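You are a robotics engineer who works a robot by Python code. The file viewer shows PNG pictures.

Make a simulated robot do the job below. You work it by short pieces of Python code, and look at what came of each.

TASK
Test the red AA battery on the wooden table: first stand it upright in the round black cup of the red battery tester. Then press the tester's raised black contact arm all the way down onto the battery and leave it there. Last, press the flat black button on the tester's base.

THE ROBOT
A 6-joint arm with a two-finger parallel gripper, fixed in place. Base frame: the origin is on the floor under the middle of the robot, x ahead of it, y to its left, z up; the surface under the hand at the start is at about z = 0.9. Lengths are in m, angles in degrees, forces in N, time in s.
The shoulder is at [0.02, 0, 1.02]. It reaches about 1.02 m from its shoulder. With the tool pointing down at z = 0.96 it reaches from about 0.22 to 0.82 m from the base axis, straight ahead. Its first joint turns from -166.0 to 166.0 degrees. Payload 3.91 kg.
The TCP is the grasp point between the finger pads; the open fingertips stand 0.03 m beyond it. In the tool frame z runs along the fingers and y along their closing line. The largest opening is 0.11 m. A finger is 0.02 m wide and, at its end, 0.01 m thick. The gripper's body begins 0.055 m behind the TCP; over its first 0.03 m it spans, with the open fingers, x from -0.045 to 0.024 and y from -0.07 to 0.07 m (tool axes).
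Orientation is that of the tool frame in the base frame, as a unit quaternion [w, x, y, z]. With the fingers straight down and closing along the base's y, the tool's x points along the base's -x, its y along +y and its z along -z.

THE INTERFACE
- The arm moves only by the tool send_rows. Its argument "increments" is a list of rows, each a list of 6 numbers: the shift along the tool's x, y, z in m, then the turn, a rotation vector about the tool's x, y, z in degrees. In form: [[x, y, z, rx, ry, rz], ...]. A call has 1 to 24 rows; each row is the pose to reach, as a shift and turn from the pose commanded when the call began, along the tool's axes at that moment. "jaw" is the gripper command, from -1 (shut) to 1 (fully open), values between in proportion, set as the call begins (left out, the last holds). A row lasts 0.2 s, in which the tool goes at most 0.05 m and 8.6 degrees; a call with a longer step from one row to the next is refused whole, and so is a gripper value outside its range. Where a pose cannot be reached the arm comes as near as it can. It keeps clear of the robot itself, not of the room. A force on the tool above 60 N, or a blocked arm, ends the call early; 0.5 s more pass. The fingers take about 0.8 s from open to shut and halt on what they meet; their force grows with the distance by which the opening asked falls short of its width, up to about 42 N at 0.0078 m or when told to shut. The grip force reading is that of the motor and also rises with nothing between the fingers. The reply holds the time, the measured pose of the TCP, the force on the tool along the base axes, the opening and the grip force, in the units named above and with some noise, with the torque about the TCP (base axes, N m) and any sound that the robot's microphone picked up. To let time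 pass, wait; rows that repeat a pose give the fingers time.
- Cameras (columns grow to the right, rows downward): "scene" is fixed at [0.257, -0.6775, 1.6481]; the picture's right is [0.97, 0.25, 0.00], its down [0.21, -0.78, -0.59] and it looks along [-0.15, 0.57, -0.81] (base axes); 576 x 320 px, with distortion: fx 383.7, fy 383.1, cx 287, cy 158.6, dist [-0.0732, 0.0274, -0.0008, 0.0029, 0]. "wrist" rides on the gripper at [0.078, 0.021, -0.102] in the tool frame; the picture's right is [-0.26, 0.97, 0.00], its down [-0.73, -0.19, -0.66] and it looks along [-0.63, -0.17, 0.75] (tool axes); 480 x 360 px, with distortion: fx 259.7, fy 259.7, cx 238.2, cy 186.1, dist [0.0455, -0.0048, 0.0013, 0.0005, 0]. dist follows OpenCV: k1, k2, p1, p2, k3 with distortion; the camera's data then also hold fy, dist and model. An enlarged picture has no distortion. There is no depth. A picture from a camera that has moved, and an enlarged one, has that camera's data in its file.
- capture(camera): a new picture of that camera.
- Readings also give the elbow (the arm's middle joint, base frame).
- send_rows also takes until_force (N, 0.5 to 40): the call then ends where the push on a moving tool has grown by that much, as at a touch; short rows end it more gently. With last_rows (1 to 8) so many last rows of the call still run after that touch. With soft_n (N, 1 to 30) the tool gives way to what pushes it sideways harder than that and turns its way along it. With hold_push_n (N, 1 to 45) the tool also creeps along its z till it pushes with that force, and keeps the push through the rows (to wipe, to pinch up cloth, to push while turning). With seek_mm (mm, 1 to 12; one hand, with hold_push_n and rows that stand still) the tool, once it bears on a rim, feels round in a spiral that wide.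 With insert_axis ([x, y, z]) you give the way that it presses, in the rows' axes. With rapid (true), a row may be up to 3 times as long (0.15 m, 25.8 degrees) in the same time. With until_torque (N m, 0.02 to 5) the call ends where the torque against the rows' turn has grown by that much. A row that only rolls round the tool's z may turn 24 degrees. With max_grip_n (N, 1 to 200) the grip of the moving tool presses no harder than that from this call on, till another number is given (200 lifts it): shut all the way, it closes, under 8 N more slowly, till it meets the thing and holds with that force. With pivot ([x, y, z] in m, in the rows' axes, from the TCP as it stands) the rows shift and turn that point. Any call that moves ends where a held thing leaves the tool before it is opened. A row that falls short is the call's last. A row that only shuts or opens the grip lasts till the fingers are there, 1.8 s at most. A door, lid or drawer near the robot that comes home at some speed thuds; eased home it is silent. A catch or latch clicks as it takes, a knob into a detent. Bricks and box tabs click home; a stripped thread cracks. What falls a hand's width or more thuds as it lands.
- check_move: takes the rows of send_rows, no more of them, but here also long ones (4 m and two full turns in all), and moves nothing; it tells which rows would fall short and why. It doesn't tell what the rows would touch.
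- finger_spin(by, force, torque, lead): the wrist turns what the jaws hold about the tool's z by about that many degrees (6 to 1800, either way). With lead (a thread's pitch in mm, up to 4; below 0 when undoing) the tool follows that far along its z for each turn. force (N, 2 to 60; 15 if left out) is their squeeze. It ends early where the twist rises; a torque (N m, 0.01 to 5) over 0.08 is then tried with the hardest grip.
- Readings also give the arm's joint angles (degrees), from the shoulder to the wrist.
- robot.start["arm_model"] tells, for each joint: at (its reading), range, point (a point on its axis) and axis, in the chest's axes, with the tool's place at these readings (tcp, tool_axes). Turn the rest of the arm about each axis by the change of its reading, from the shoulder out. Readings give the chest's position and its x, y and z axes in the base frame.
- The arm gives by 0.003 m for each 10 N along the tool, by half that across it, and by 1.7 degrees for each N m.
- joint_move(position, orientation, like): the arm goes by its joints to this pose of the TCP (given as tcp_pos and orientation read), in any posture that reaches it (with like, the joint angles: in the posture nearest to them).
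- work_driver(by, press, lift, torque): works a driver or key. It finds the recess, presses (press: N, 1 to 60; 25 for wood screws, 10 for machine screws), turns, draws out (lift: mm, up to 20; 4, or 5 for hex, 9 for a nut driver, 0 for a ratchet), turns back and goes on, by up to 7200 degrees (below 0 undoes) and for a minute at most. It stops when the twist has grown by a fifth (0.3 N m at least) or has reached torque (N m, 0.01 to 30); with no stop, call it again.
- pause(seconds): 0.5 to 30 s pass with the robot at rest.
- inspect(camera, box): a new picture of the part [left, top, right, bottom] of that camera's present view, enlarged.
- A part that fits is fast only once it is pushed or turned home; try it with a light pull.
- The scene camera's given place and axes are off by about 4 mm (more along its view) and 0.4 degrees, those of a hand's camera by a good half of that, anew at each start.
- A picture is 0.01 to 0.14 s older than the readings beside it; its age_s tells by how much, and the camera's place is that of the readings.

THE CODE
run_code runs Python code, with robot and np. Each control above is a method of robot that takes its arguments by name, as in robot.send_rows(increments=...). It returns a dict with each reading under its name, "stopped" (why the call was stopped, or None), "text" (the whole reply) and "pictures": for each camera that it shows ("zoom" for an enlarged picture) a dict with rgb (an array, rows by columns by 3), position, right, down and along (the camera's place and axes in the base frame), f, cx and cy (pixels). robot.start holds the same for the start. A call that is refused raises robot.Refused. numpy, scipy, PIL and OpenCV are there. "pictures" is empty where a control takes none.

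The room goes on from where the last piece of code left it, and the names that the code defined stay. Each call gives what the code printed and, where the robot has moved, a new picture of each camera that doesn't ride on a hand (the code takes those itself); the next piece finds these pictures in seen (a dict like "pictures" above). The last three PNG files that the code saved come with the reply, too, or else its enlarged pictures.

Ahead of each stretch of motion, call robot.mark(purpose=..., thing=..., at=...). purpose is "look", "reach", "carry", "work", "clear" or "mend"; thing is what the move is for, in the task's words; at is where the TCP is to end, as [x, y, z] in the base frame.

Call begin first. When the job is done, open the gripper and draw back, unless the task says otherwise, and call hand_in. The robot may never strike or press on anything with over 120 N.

Request:
begin()

```text
The code runs in /workdir/runs/start0.
time: 0.0
tcp_pos: [0.2494, -0.2712, 1.2433]
orientation: [0.0, 0.0, 1.0, 0.0]
ft_force: [1.2, -0.9, -0.7]
wrist_torque: [-0.01, 0.02, 0.01]
grip_width: 0.1102
grip_force: 0.1
joint angles: [49.5, -2.2, 0.0, 86.6, 0.0, 95.5, -49.6]
elbow: [-0.0141, 0.0353, 1.4407]
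chest position: [-0.0004, -0.0002, 1.0211]
chest axes: [[1.0, 0.0002, 0.0], [-0.0002, 1.0, 0.0], [0.0, 0.0, 1.0]]
at 0 s; pictures: scene
```

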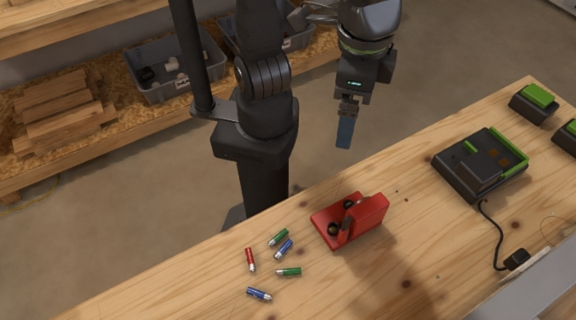

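```python
from PIL import Image
print(robot.start.keys())
print(robot.start['text'] if 'text' in robot.start else '')
print(robot.start['arm_model'])
def save(p,name,scale=1):
    im=Image.fromarray(np.asarray(p['rgb']).astype(np.uint8))
    if scale!=1: im=im.resize((im.width*scale,im.height*scale),Image.LANCZOS)
    im.save(name)
z1=robot.inspect(camera='scene',box=[300,175,400,260])['pictures']
print(z1.keys())
z1=z1['zoom']
print({k:v for k,v in z1.items() if k!='rgb'}, z1['rgb'].shape)
save(z1,'z1.png')
z2=robot.inspect(camera='scene',box=[225,220,321,310])['pictures']['zoom']
save(z2,'z2.png')
w0=robot.capture(camera='wrist')['pictures']['wrist']
save(w0,'w0.png',2)
print({k:v for k,v in w0.items() if k!='rgb'})
```

```text
dict_keys(['stopped', 'text', 'time', 'tcp_pos', 'orientation', 'ft_force', 'wrist_torque', 'grip_width', 'grip_force', 'joint angles', 'elbow', 'chest position', 'chest axes', 'pictures', 'arm_model'])
time: 0.0
tcp_pos: [0.2494, -0.2712, 1.2433]
orientation: [0.0, 0.0, 1.0, 0.0]
ft_force: [1.2, -0.9, -0.7]
wrist_torque: [-0.01, 0.02, 0.01]
grip_width: 0.1102
grip_force: 0.1
joint angles: [49.5, -2.2, 0.0, 86.6, 0.0, 95.5, -49.6]
elbow: [-0.0141, 0.0353, 1.4407]
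chest position: [-0.0004, -0.0002, 1.0211]
chest axes: [[1.0, 0.0002, 0.0], [-0.0002, 1.0, 0.0], [0.0, 0.0, 1.0]]
{'at': [49.55, -2.15, 0.0, 86.64, 0.01, 95.49, -49.56], 'range': [[-164.0, 164.0], [-84.0, 118.0], [0.0, 0.0], [2.0, 152.0], [-164.0, 164.0], [-115.0, 115.0], [-172.0, 172.0]], 'point': [[0.02, 0.0, -0.17], [0.02, 0.0, 0.0], [0.0169, 0.0036, 0.1259], [-0.0097, 0.0348, 0.4186], [0.0749, -0.0643, 0.401], [0.2505, -0.2704, 0.4271], [0.2505, -0.2704, 0.3571]], 'axis': [[0.0, 0.0, -1.0], [0.761, 0.6488, 0.0], [0.0, 0.0, 0.0], [0.761, 0.6488, 0.0], [0.6458, -0.7574, 0.096], [0.761, 0.6488, 0.0002], [0.0005, -0.0002, -1.0]], 'slides': [False, False, False, False, False, False, False], 'tcp': [0.2506, -0.2704, 0.2221], 'tool_axes': [[-1.0, -0.0003, -0.0005], [-0.0003, 1.0, -0.0002], [0.0005, -0.0002, -1.0]]}
dict_keys(['zoom'])
{'position': array([ 0.257 , -0.6775,  1.6481]), 'right': array([0.9671, 0.2545, 0.    ]), 'down': array([ 0.2053, -0.78  , -0.5911]), 'along': array([-0.1504,  0.5717, -0.8066]), 'f': 1425.0, 'cx': 52.3, 'cy': -61.1, 'age_s': 0.11} (320, 576, 3)
{'position': array([ 0.1723, -0.2491,  1.3442]), 'right': array([ 2.582e-01,  9.661e-01, -4.000e-04]), 'down': array([ 0.7289, -0.1946,  0.6563]), 'along': array([ 0.634 , -0.1698, -0.7544]), 'f': 259.7, 'cx': 238.2, 'cy': 186.1, 'fy': 259.7, 'dist': array([ 0.0455, -0.0048,  0.0013,  0.0005,  0.    ]), 'model': 'radial', 'age_s': 0.107}
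at 0 s; pictures: z1.png, z2.png, w0.png
```

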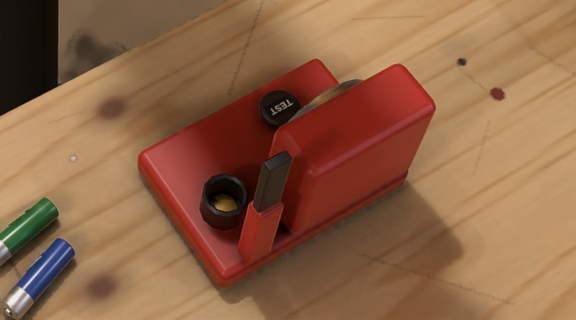

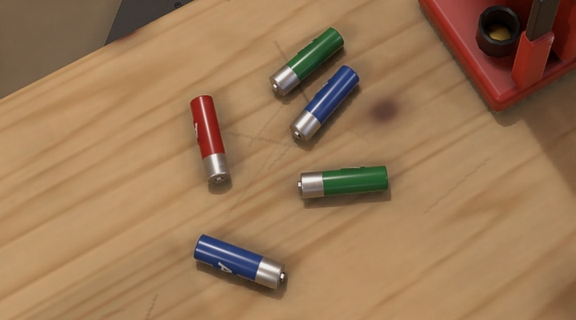

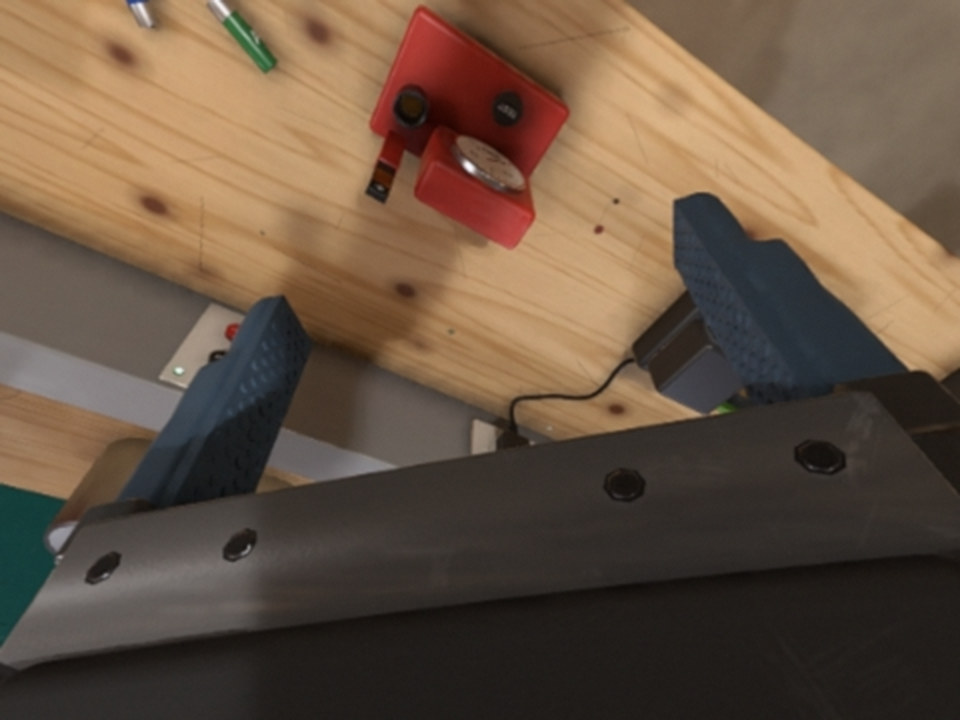

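```python
import cv2
def zoom(cam,box,name=None,scale=2):
    p=robot.inspect(camera=cam,box=box)['pictures']['zoom']
    if name: save(p,name,scale)
    return p
za=zoom('wrist',[175,0,295,130],'za.png')
print({k:v for k,v in za.items() if k!='rgb'}, za['rgb'].shape)
zb=zoom('scene',[305,188,395,253],'zb.png')
print({k:v for k,v in zb.items() if k!='rgb'})
zc=zoom('wrist',[170,35,250,110],'zc.png')
print({k:v for k,v in zc.items() if k!='rgb'})
```

```text
{'position': array([ 0.1723, -0.2491,  1.3442]), 'right': array([ 2.582e-01,  9.661e-01, -4.000e-04]), 'down': array([ 0.7289, -0.1946,  0.6563]), 'along': array([ 0.634 , -0.1698, -0.7544]), 'f': 734.2, 'cx': 248.9, 'cy': 516.4, 'age_s': 0.107} (358, 480, 3)
{'position': array([ 0.257 , -0.6775,  1.6481]), 'right': array([0.9671, 0.2545, 0.    ]), 'down': array([ 0.2053, -0.78  , -0.5911]), 'along': array([-0.1504,  0.5717, -0.8066]), 'f': 1861.0, 'cx': -19.6, 'cy': -143.0, 'age_s': 0.11}
{'position': array([ 0.1723, -0.2491,  1.3442]), 'right': array([ 2.582e-01,  9.661e-01, -4.000e-04]), 'down': array([ 0.7289, -0.1946,  0.6563]), 'along': array([ 0.634 , -0.1698, -0.7544]), 'f': 1265.3, 'cx': 376.5, 'cy': 727.0, 'age_s': 0.107}
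at 0 s; pictures: za.png, zb.png, zc.png
```

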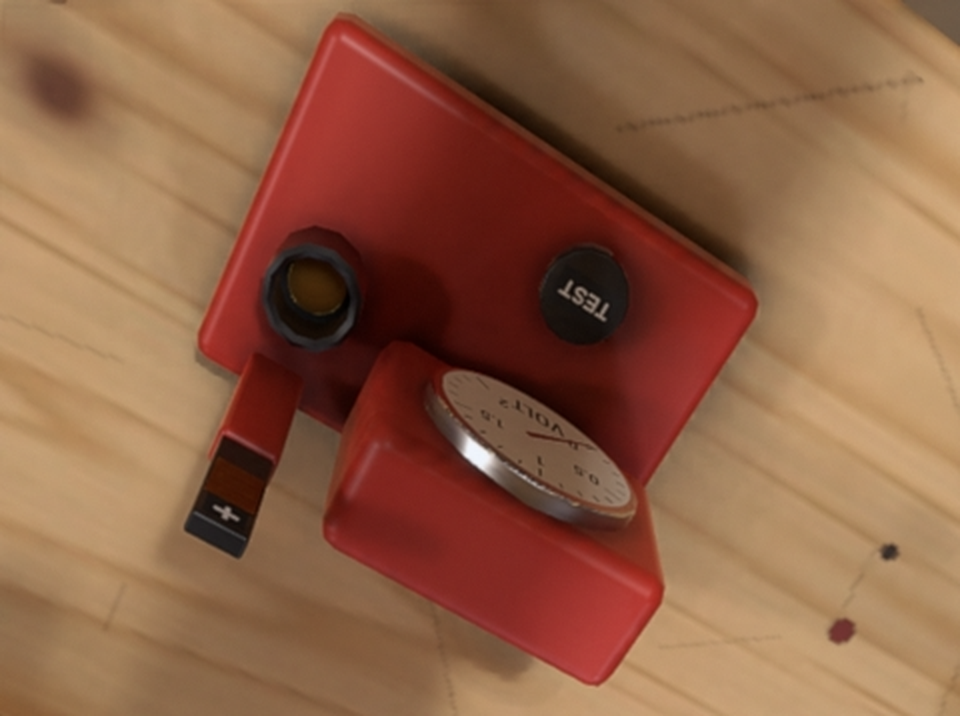

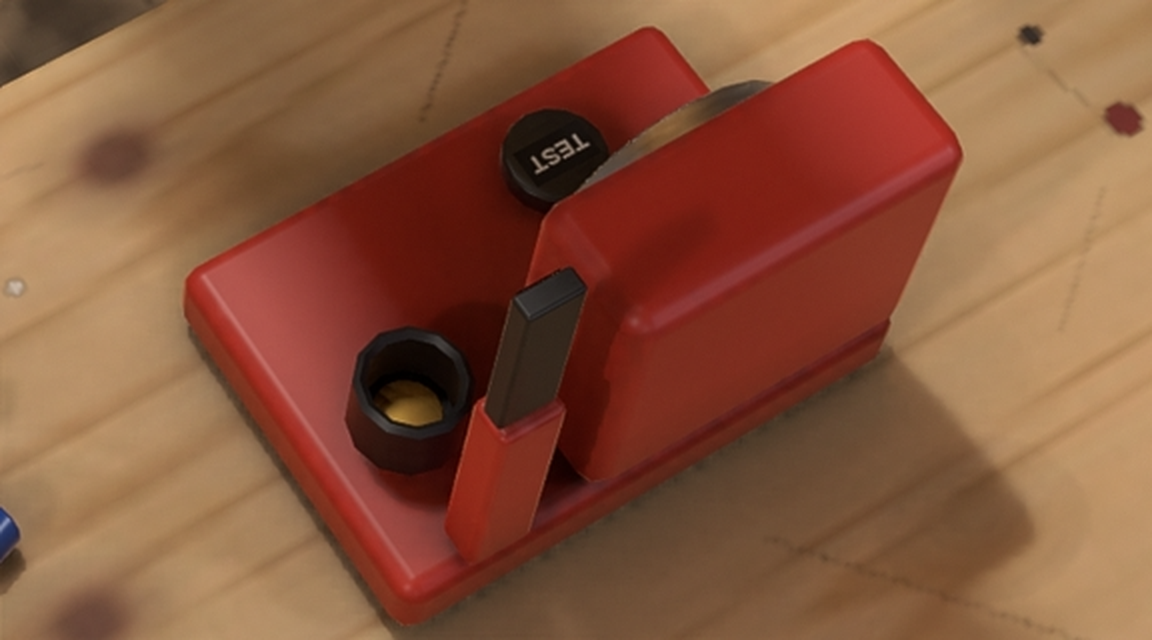

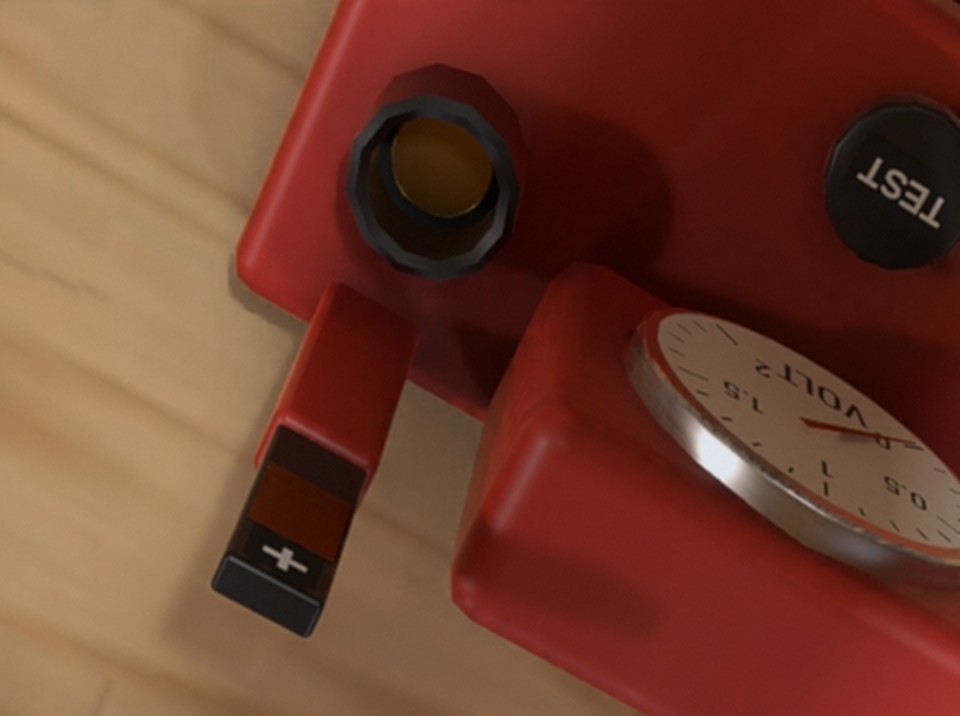

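```python
def ray(p,u,v,s=2):
    if s!=1: u=(u+0.5)/s-0.5; v=(v+0.5)/s-0.5
    if 'dist' in p and p['dist'] is not None:
        K=np.array([[p['f'],0,p['cx']],[0,p.get('fy',p['f']),p['cy']],[0,0,1.]])
        x,y=cv2.undistortPoints(np.array([[[u,v]]],float),K,np.array(p['dist'],float))[0,0]
    else:
        x=(u-p['cx'])/p['f']; y=(v-p['cy'])/p['f']
    d=np.array(p['along'])+x*np.array(p['right'])+y*np.array(p['down'])
    return np.array(p['position'],float),d/np.linalg.norm(d)
def tri(*rays):
    A=np.zeros((3,3));b=np.zeros(3)
    for o,d in rays:
        M=np.eye(3)-np.outer(d,d);A+=M;b+=M@o
    X=np.linalg.solve(A,b)
    return X,[np.linalg.norm(np.cross(X-o,d)) for o,d in rays]
def onz(r,z):
    o,d=r; return o+d*(z-o[2])/d[2]
def proj(p,X,s=2):
    q=np.array(X)-np.array(p['position'])
    c=np.array([q@p['right'],q@p['down'],q@p['along']])
    if 'dist' in p and p['dist'] is not None:
        K=np.array([[p['f'],0,p['cx']],[0,p.get('fy',p['f']),p['cy']],[0,0,1.]])
        uv=cv2.projectPoints(c.reshape(1,3),np.zeros(3),np.zeros(3),K,np.array(p['dist'],float))[0].ravel()
    else: uv=np.array([p['cx']+p['f']*c[0]/c[2],p['cy']+p['f']*c[1]/c[2]])
    return (uv+0.5)*s-0.5
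np.set_printoptions(precision=4,suppress=True)
pts={'blackspot':((1030,35),(889,551)),'redspot':((1123,119),(842,631)),'knot':((116,156),(57,86)),
'button':((557,156),(584,298)),'cup':((412,380),(311,297)),'armtop':((549,292),(217,534)),
'posttop_front_left':((476,403),(222,434)),'base_fl':((195,275),(340,25)),'base_fr':((652,32),(750,300)),'base_bl':((410,590),(205,345)),
'tower_bl':((635,325),(332,535)),'tower_br':((955,150),(596,677)),'tower_fr':((865,45),(657,590))}
for k,(a,b) in pts.items():
    print(k,*tri(ray(zb,*a),ray(za,*b)))
zd=zoom('scene',[230,243,272,277],'zd.png')
print({k:v for k,v in zd.items() if k!='rgb'})
```

```text
blackspot [ 0.381  -0.1808  0.9095] [np.float64(0.001071211483505729), np.float64(0.001071211483505676)]
redspot [ 0.4037 -0.1975  0.909 ] [np.float64(0.0009365337563189904), np.float64(0.0009365337563189458)]
knot [ 0.196  -0.3362  1.0367] [np.float64(0.0011919742975161685), np.float64(0.0011919742975161855)]
button [ 0.28   -0.255   0.9353] [np.float64(0.00042743522871726506), np.float64(0.00042743522871735825)]
cup [ 0.2593 -0.321   0.9454] [np.float64(0.0003233556658730119), np.float64(0.000323355665873019)]
armtop [ 0.2801 -0.3411  1.0323] [np.float64(0.00034849967277746416), np.float64(0.0003484996727774825)]
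posttop_front_left [ 0.2725 -0.344   0.9879] [np.float64(0.00015443042655969072), np.float64(0.00015443042655976377)]
base_fl [ 0.2093 -0.2979  0.9249] [np.float64(0.0002512525836404694), np.float64(0.0002512525836404483)]
base_fr [ 0.2951 -0.2126  0.9257] [np.float64(0.0013110422490138687), np.float64(0.0013110422490140276)]
base_bl [ 0.2679 -0.3566  0.9235] [np.float64(0.00022053409430856832), np.float64(0.00022053409430849416)]
tower_bl [ 0.2991 -0.3248  0.9975] [np.float64(6.704517607288895e-05), np.float64(6.704517607282958e-05)]
tower_br [ 0.3539 -0.2707  0.997 ] [np.float64(0.001313375425118794), np.float64(0.0013133754251188445)]
tower_fr [ 0.3339 -0.2511  0.9979] [np.float64(0.0009438465726549091), np.float64(0.0009438465726548859)]
{'position': array([ 0.257 , -0.6775,  1.6481]), 'right': array([0.9671, 0.2545, 0.    ]), 'down': array([ 0.2053, -0.78  , -0.5911]), 'along': array([-0.1504,  0.5717, -0.8066]), 'f': 3511.8, 'cx': 621.3, 'cy': -776.9, 'age_s': 0.11}
at 0 s; pictures: zd.png
```

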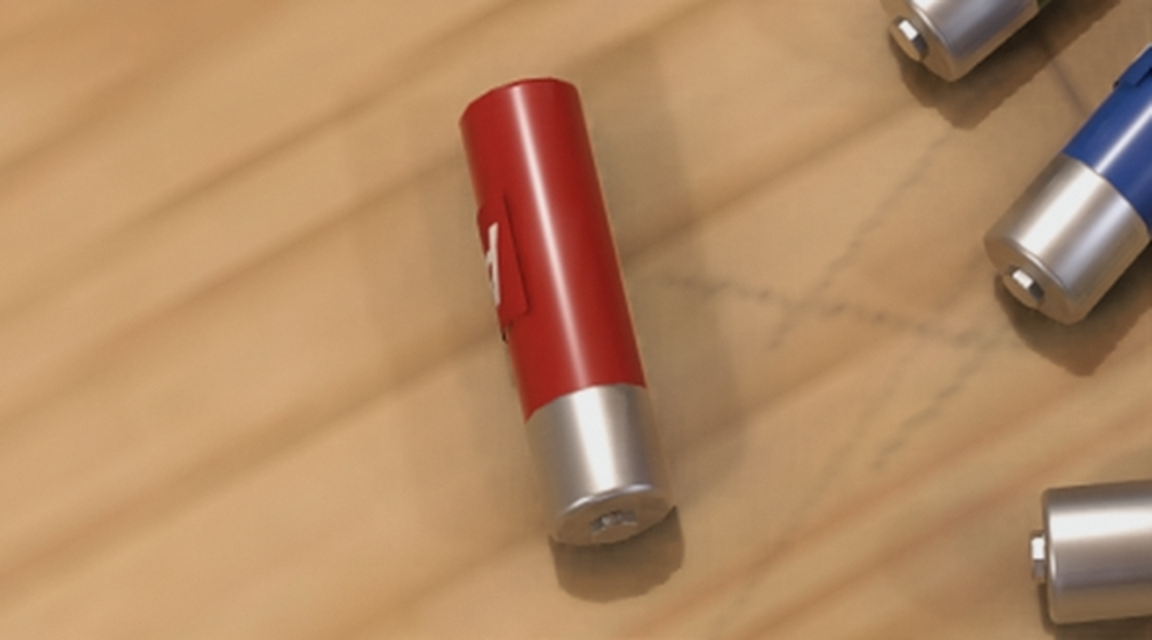

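```python
from scipy.spatial.transform import Rotation as Rot
def tiles(cam,boxes):
    return [robot.inspect(camera=cam,box=b)['pictures']['zoom'] for b in boxes]
W0=tiles('wrist',[[x,y,x+128,y+96] for y in (0,85,150) for x in (0,117,234,352)])
S0=tiles('scene',[[x,y,x+144,y+80] for y in (100,170,240) for x in (100,210,320,432)])
def ortho(T,z,x0,x1,y0,y1,res=0.0005):
    xs=np.arange(x0,x1,res); ys=np.arange(y1,y0,-res)
    X,Y=np.meshgrid(xs,ys); P=np.stack([X,Y,np.full_like(X,z)],-1)
    out=np.zeros(X.shape+(3,),np.uint8); best=np.zeros(X.shape)
    for p in T:
        q=P-np.array(p['position']); d=q@np.array(p['along'])
        u=p['cx']+p['f']*(q@np.array(p['right']))/d; v=p['cy']+p['f']*(q@np.array(p['down']))/d
        h,w=p['rgb'].shape[:2]
        m=np.minimum(np.minimum(u,w-1-u),np.minimum(v,h-1-v)); m[d<=0]=-1
        im=cv2.remap(np.asarray(p['rgb']).astype(np.uint8),u.astype(np.float32),v.astype(np.float32),cv2.INTER_LINEAR)
        k=m>best; out[k]=im[k]; best[k]=m[k]
    return out,best>0
ext=(-0.05,0.6,-0.62,0.0)
oa,ma=ortho(W0,0.907,*ext); ob,mb=ortho(S0,0.907,*ext)
Image.fromarray(oa).save('oa.png');Image.fromarray(ob).save('ob.png')
for z in (0.907,0.914):
    pp=onz(ray(zd,614,514),z); pm=onz(ray(zd,518,108),z)
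    print(z,pp,pm,np.linalg.norm(pp-pm),np.degrees(np.arctan2(*(pp-pm)[1::-1])))
```

```text
0.907 [ 0.1235 -0.4362  0.907 ] [ 0.0991 -0.3949  0.907 ] 0.04799737151279978 -59.35875503859618
0.914 [ 0.1248 -0.4384  0.914 ] [ 0.1006 -0.3975  0.914 ] 0.047544016229316345 -59.35875503859618
at 0 s; pictures: oa.png, ob.png
```

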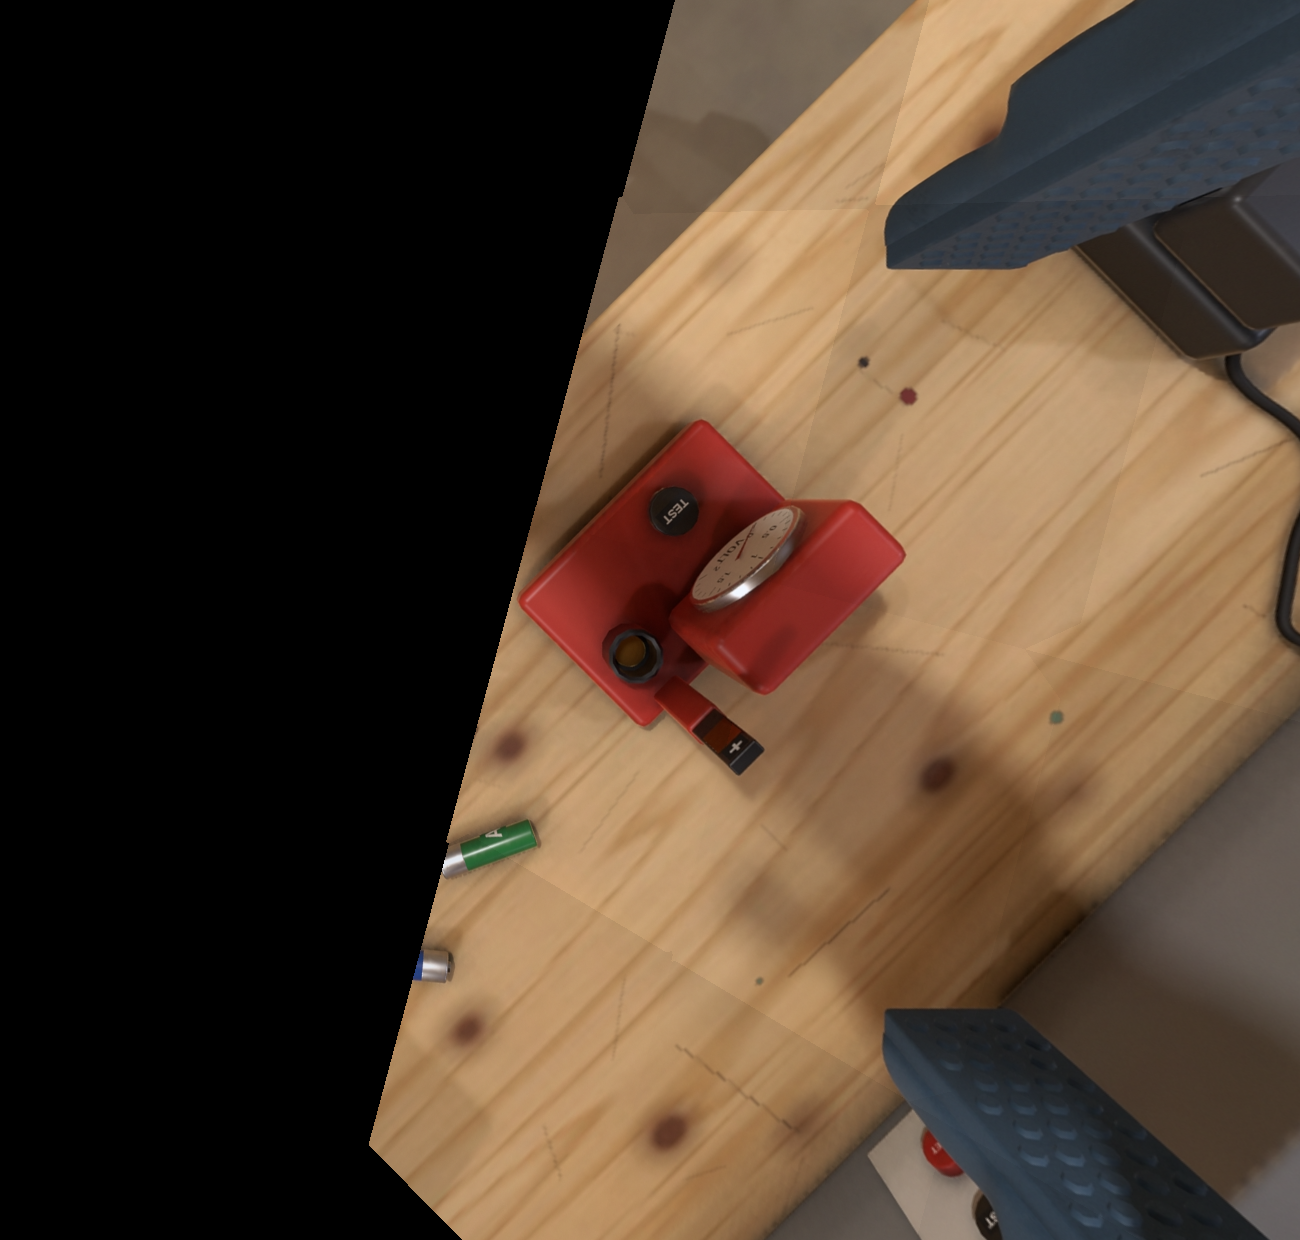

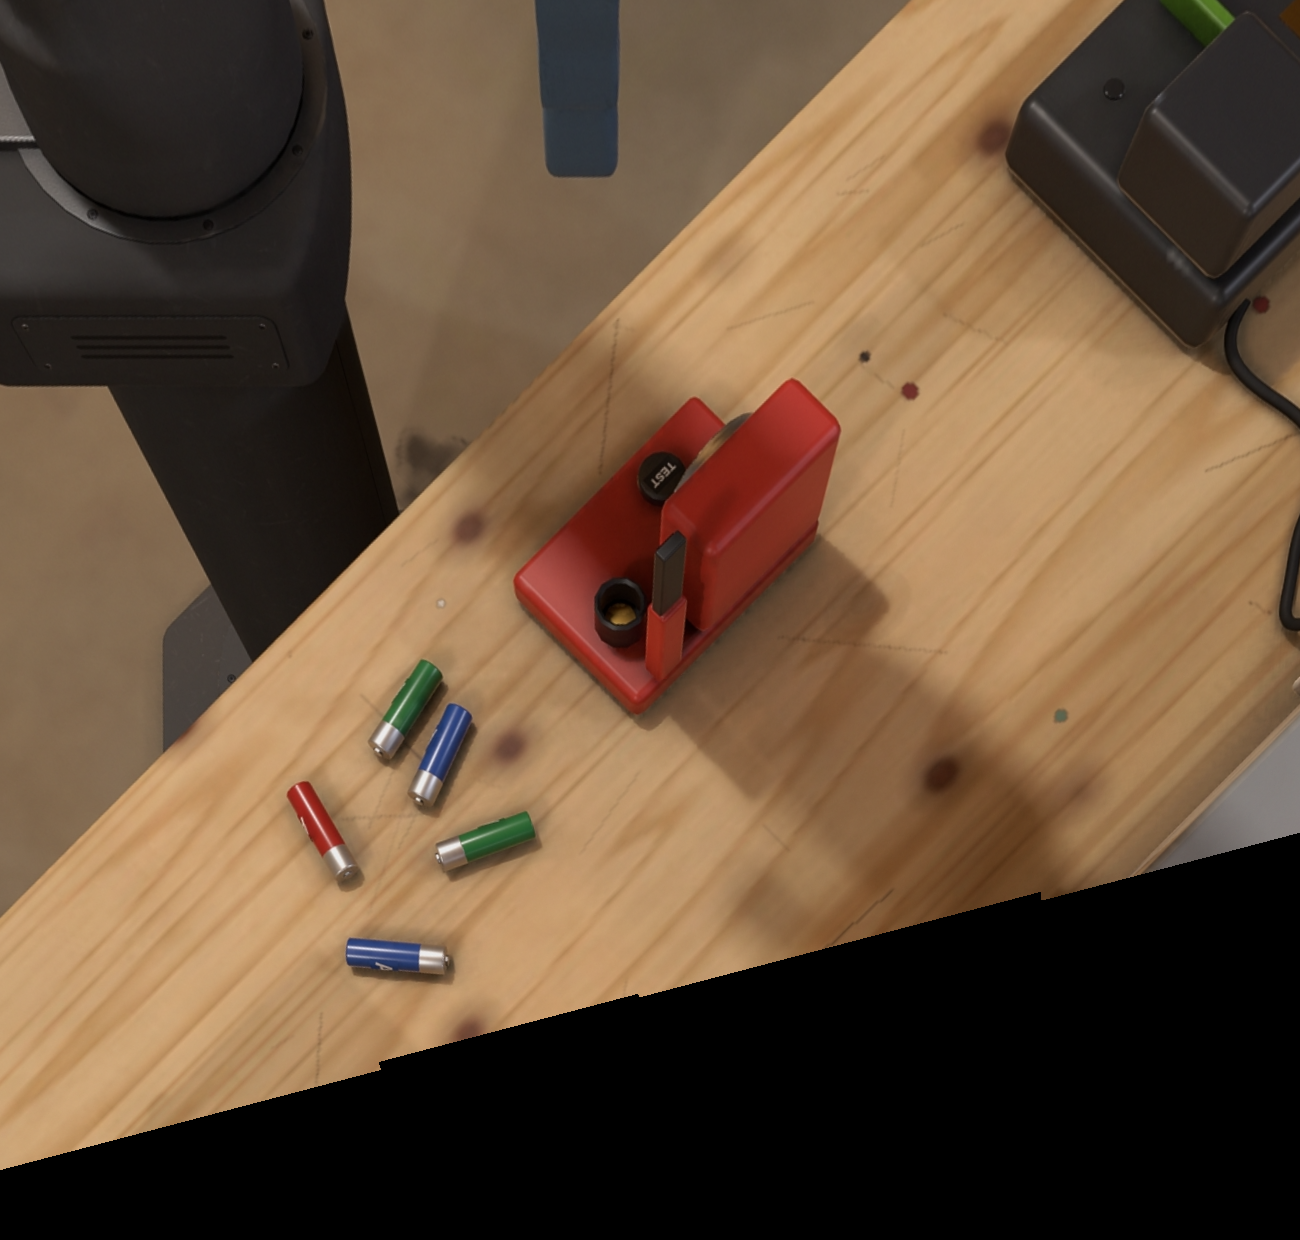

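```python
fl=zoom('wrist',[70,135,180,255],'fl.png'); fr=zoom('wrist',[320,85,440,205],'fr.png')
fs=zoom('scene',[310,85,385,155],'fs.png')
def q2R(q): return Rot.from_quat([q[1],q[2],q[3],q[0]]).as_matrix()
P0=np.array(robot.start['tcp_pos']);R0=q2R(robot.start['orientation'])
for p,sg in((fl,-1),(fr,1),(fs,-1)):
    for x in (0.01,-0.01):
        print(sg,x,proj(p,P0+R0@np.array([x,sg*0.055,0.03])),proj(p,P0+R0@np.array([x,sg*0.065,0.03])),proj(p,P0+R0@np.array([x,sg*0.055,0.0])))
Z=np.array([0,0,1.])
def toolR(az,tilt):
    # az: azimuth of outward direction; tilt>0: fingers point outward
    a=np.array([np.cos(np.radians(az)),np.sin(np.radians(az)),0]);t=np.radians(tilt)
    z=-np.cos(t)*Z+np.sin(t)*a; x=-np.cos(t)*a-np.sin(t)*Z
    return np.stack([x,np.cross(z,x),z],1)
cmdP,cmdR=P0.copy(),R0.copy()
def row(P,R,P_=None,R_=None):
    P_=cmdP if P_ is None else P_; R_=cmdR if R_ is None else R_
    return [float(v) for v in list(R_.T@(P-P_))+list(Rot.from_matrix(R_.T@R).as_rotvec(degrees=True))]
Rp=toolR(-59.4,-40); G=np.array([0.119,-0.429,0.914]); Pp=G-0.03*Rp[:,2]
Rq=toolR(-35,50); Pq=np.array([0.2593,-0.321,0.965])-0.03*Rq[:,2]
r=robot.check_move(increments=[row(Pp+0.08*Z,Rp),row(Pp,Rp),row(Pp+0.08*Z,Rp),row(Pq+0.05*Z,Rq),row(Pq,Rq)])
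print(r['text'])
```

```text
-1 0.01 [573.8786  83.8002] [483.6666 105.6512] [474.6861 278.5954]
-1 -0.01 [665.8266 236.6783] [581.4676 255.3493] [589.7504 438.3275]
1 0.01 [210.9259 103.3022] [330.9502  74.2301] [324.2513 275.6469]
1 -0.01 [216.9427 299.8509] [326.6615 275.567 ] [319.9241 490.1908]
-1 0.01 [479.8934 543.5636] [468.477  591.7316] [500.6578 421.1463]
-1 -0.01 [604.5641 568.7955] [594.3914 617.4934] [631.1716 446.8379]
every row is in reach
at 0 s; pictures: scene, fl.png, fr.png, fs.png
```

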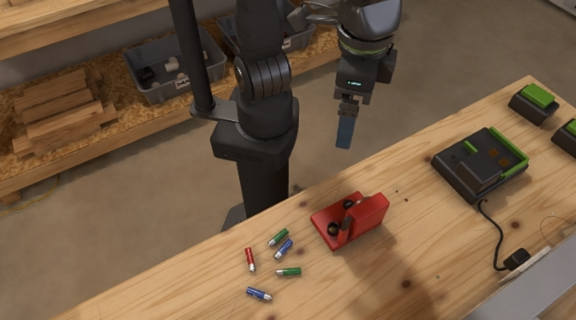

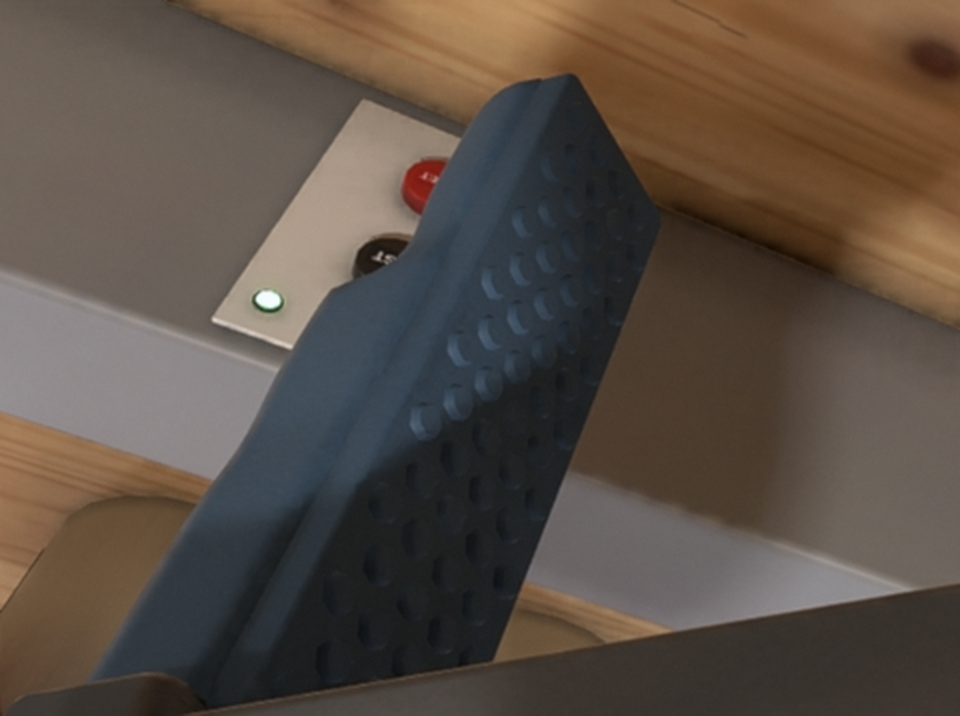

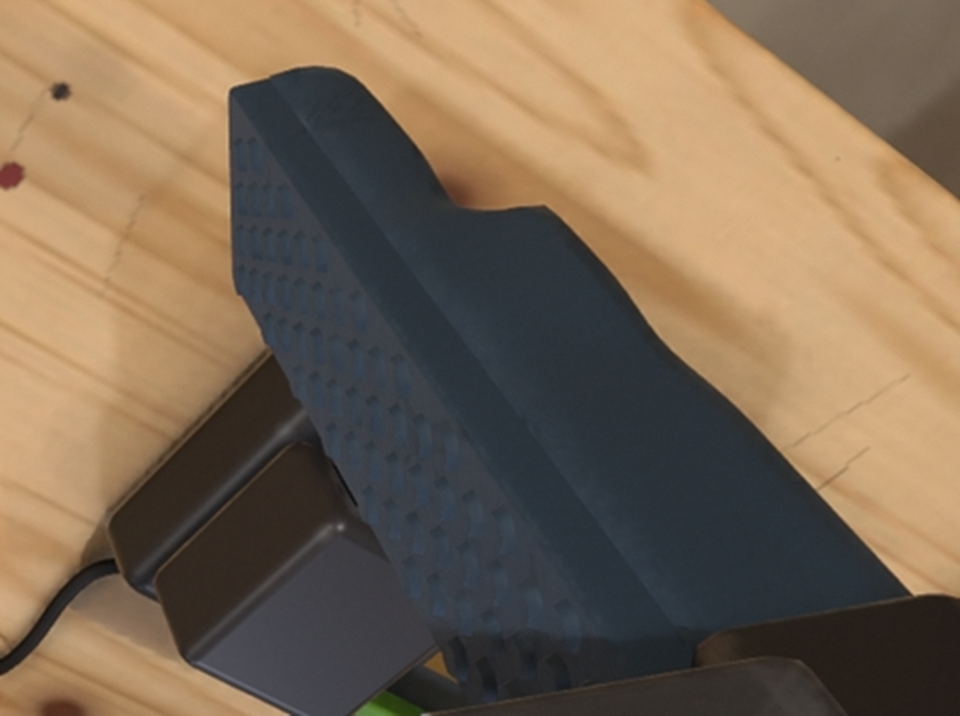

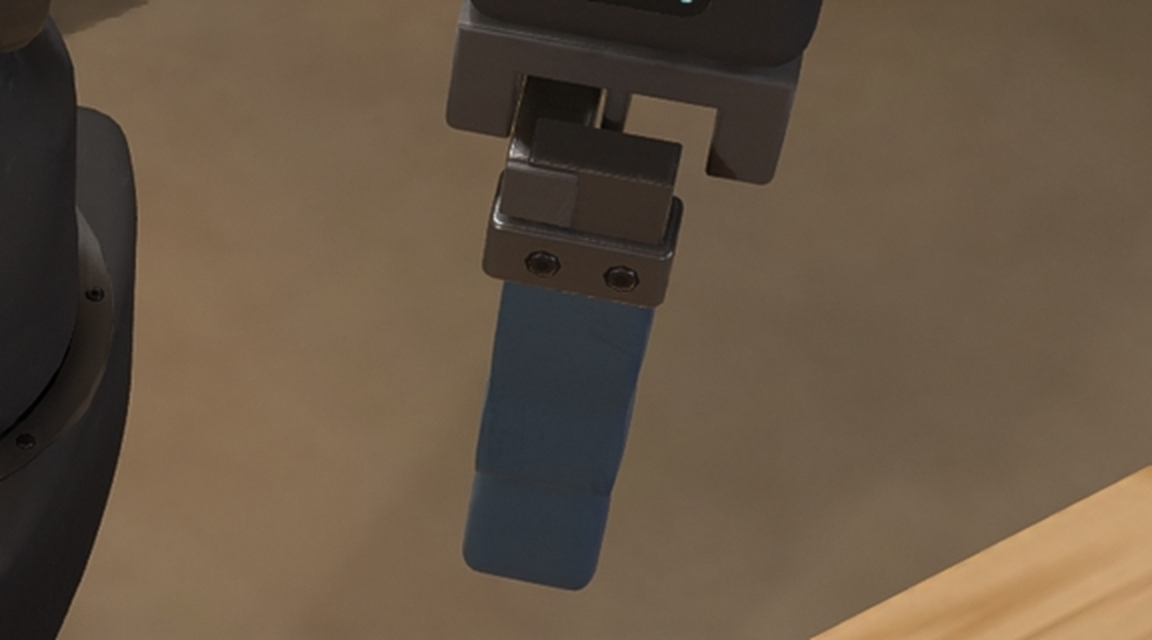

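```python
from scipy.spatial.transform import Slerp
last=robot.start
def pose(r=None):
    r=last if r is None else r
    return np.array(r['tcp_pos'],float),q2R(r['orientation'])
def jaw(w): return float(-1+2*w/0.11)
def ease(t): return t*t*(3-2*t)
def slerp(Ra,Rb,s): return Ra@Rot.from_rotvec(s*Rot.from_matrix(Ra.T@Rb).as_rotvec()).as_matrix()
def send(poses,**kw):
    global last
    P_,R_=pose()
    last=robot.send_rows(increments=[row(P,R,P_,R_) for P,R in poses],**kw)
    print(last['text']); return last
def line(P,R,n):
    P_,R_=pose()
    return [(P_+(P-P_)*ease(i/n),slerp(R_,R,ease(i/n))) for i in range(1,n+1)]
Rp=toolR(-59.4,-45)
a=np.array([np.cos(np.radians(-59.4)),np.sin(np.radians(-59.4)),0])
corner=np.array([0.1248,-0.4384,0.909])-0.012*a
Pp=corner-Rp@np.array([-0.01,0,0.03]); print(Pp)
pre=Pp+0.075*Z
print(robot.check_move(increments=[row(pre,Rp),row(Pp,Rp)])['text'])
robot.mark(purpose='reach',thing='red AA battery',at=[float(v) for v in Pp])
r1=send(line(pre,Rp,15),jaw=jaw(0.036))
c1=robot.capture(camera='wrist'); w1=c1['pictures']['wrist']; save(w1,'w1.png',2)
print(c1['text'])
```

```text
[ 0.1259 -0.4402  0.9373]
every row is in reach
time: 3.4
tcp_pos: [0.1271, -0.44, 1.0109]
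orientation: [-0.332, 0.457, 0.803, 0.19]
ft_force: [0.0, -0.2, -0.6]
wrist_torque: [0.04, 0.0, -0.03]
grip_width: 0.0362
grip_force: 0.1
joint angles: [72.2, 40.1, 0.0, 76.2, -9.5, 107.7, -12.3]
elbow: [0.095, -0.2365, 1.3613]
joints allow a turn about the tool's z of: [180.0, -160.0]
chest position: [-0.0004, -0.0003, 1.0211]
chest axes: [[1.0, 0.0, 0.0], [0.0, 1.0, 0.0001], [0.0, -0.0001, 1.0]]
taken
at 3 s; pictures: scene, w1.png
```

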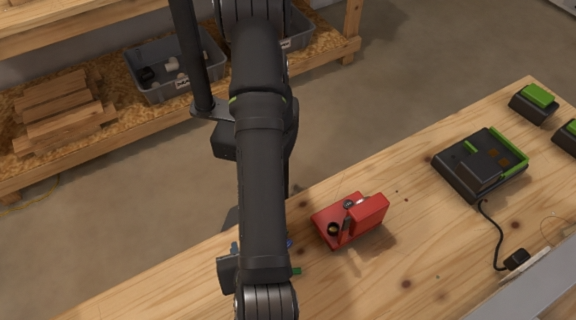

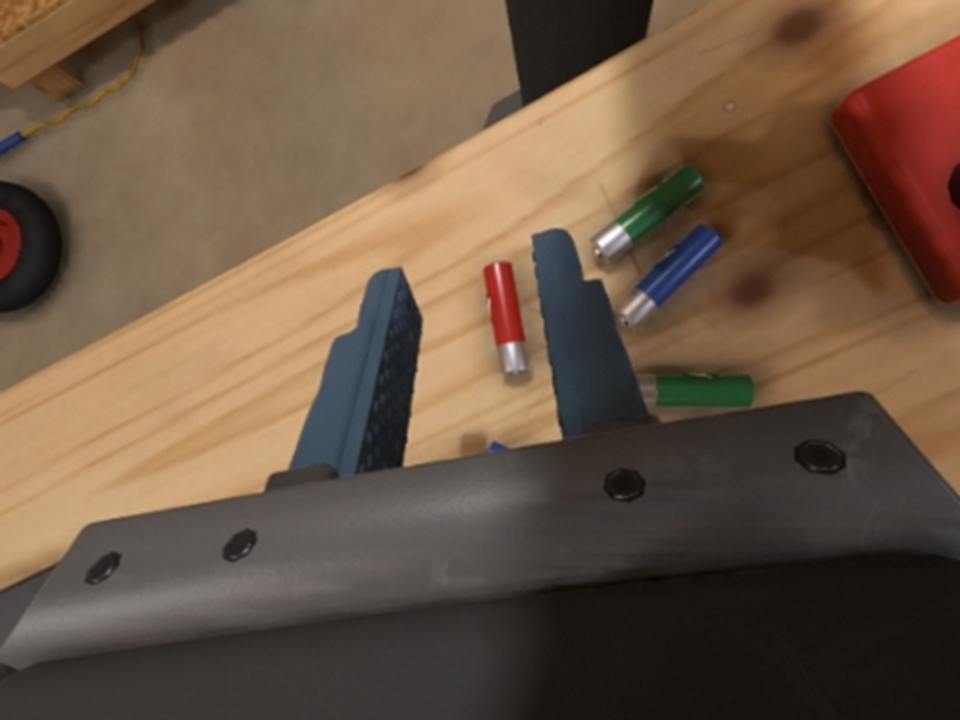

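```python
W1=tiles('wrist',[[x,y,x+128,y+96] for y in (0,85,170) for x in (0,117,234,352)])
print([ (p['position'],p['along']) for p in W1[:3]], w1['position'])
ext=(-0.05,0.35,-0.55,-0.2)
oc,mc=ortho(W1,0.907,*ext,res=0.0004); ob2,mb2=ortho(S0,0.907,*ext,res=0.0004)
Image.fromarray(oc).save('oc.png');Image.fromarray(ob2).save('ob.png')
ze=zoom('wrist',[180,105,300,195],'ze.png')
```

```text
[(array([ 0.1524, -0.4441,  1.1385]), array([-0.187 , -0.01  , -0.9823])), (array([ 0.1524, -0.4441,  1.1385]), array([-0.187 , -0.01  , -0.9823])), (array([ 0.1524, -0.4441,  1.1385]), array([-0.187 , -0.01  , -0.9823]))] [ 0.1524 -0.4441  1.1385]
at 3 s; pictures: oc.png, ob.png, ze.png
```

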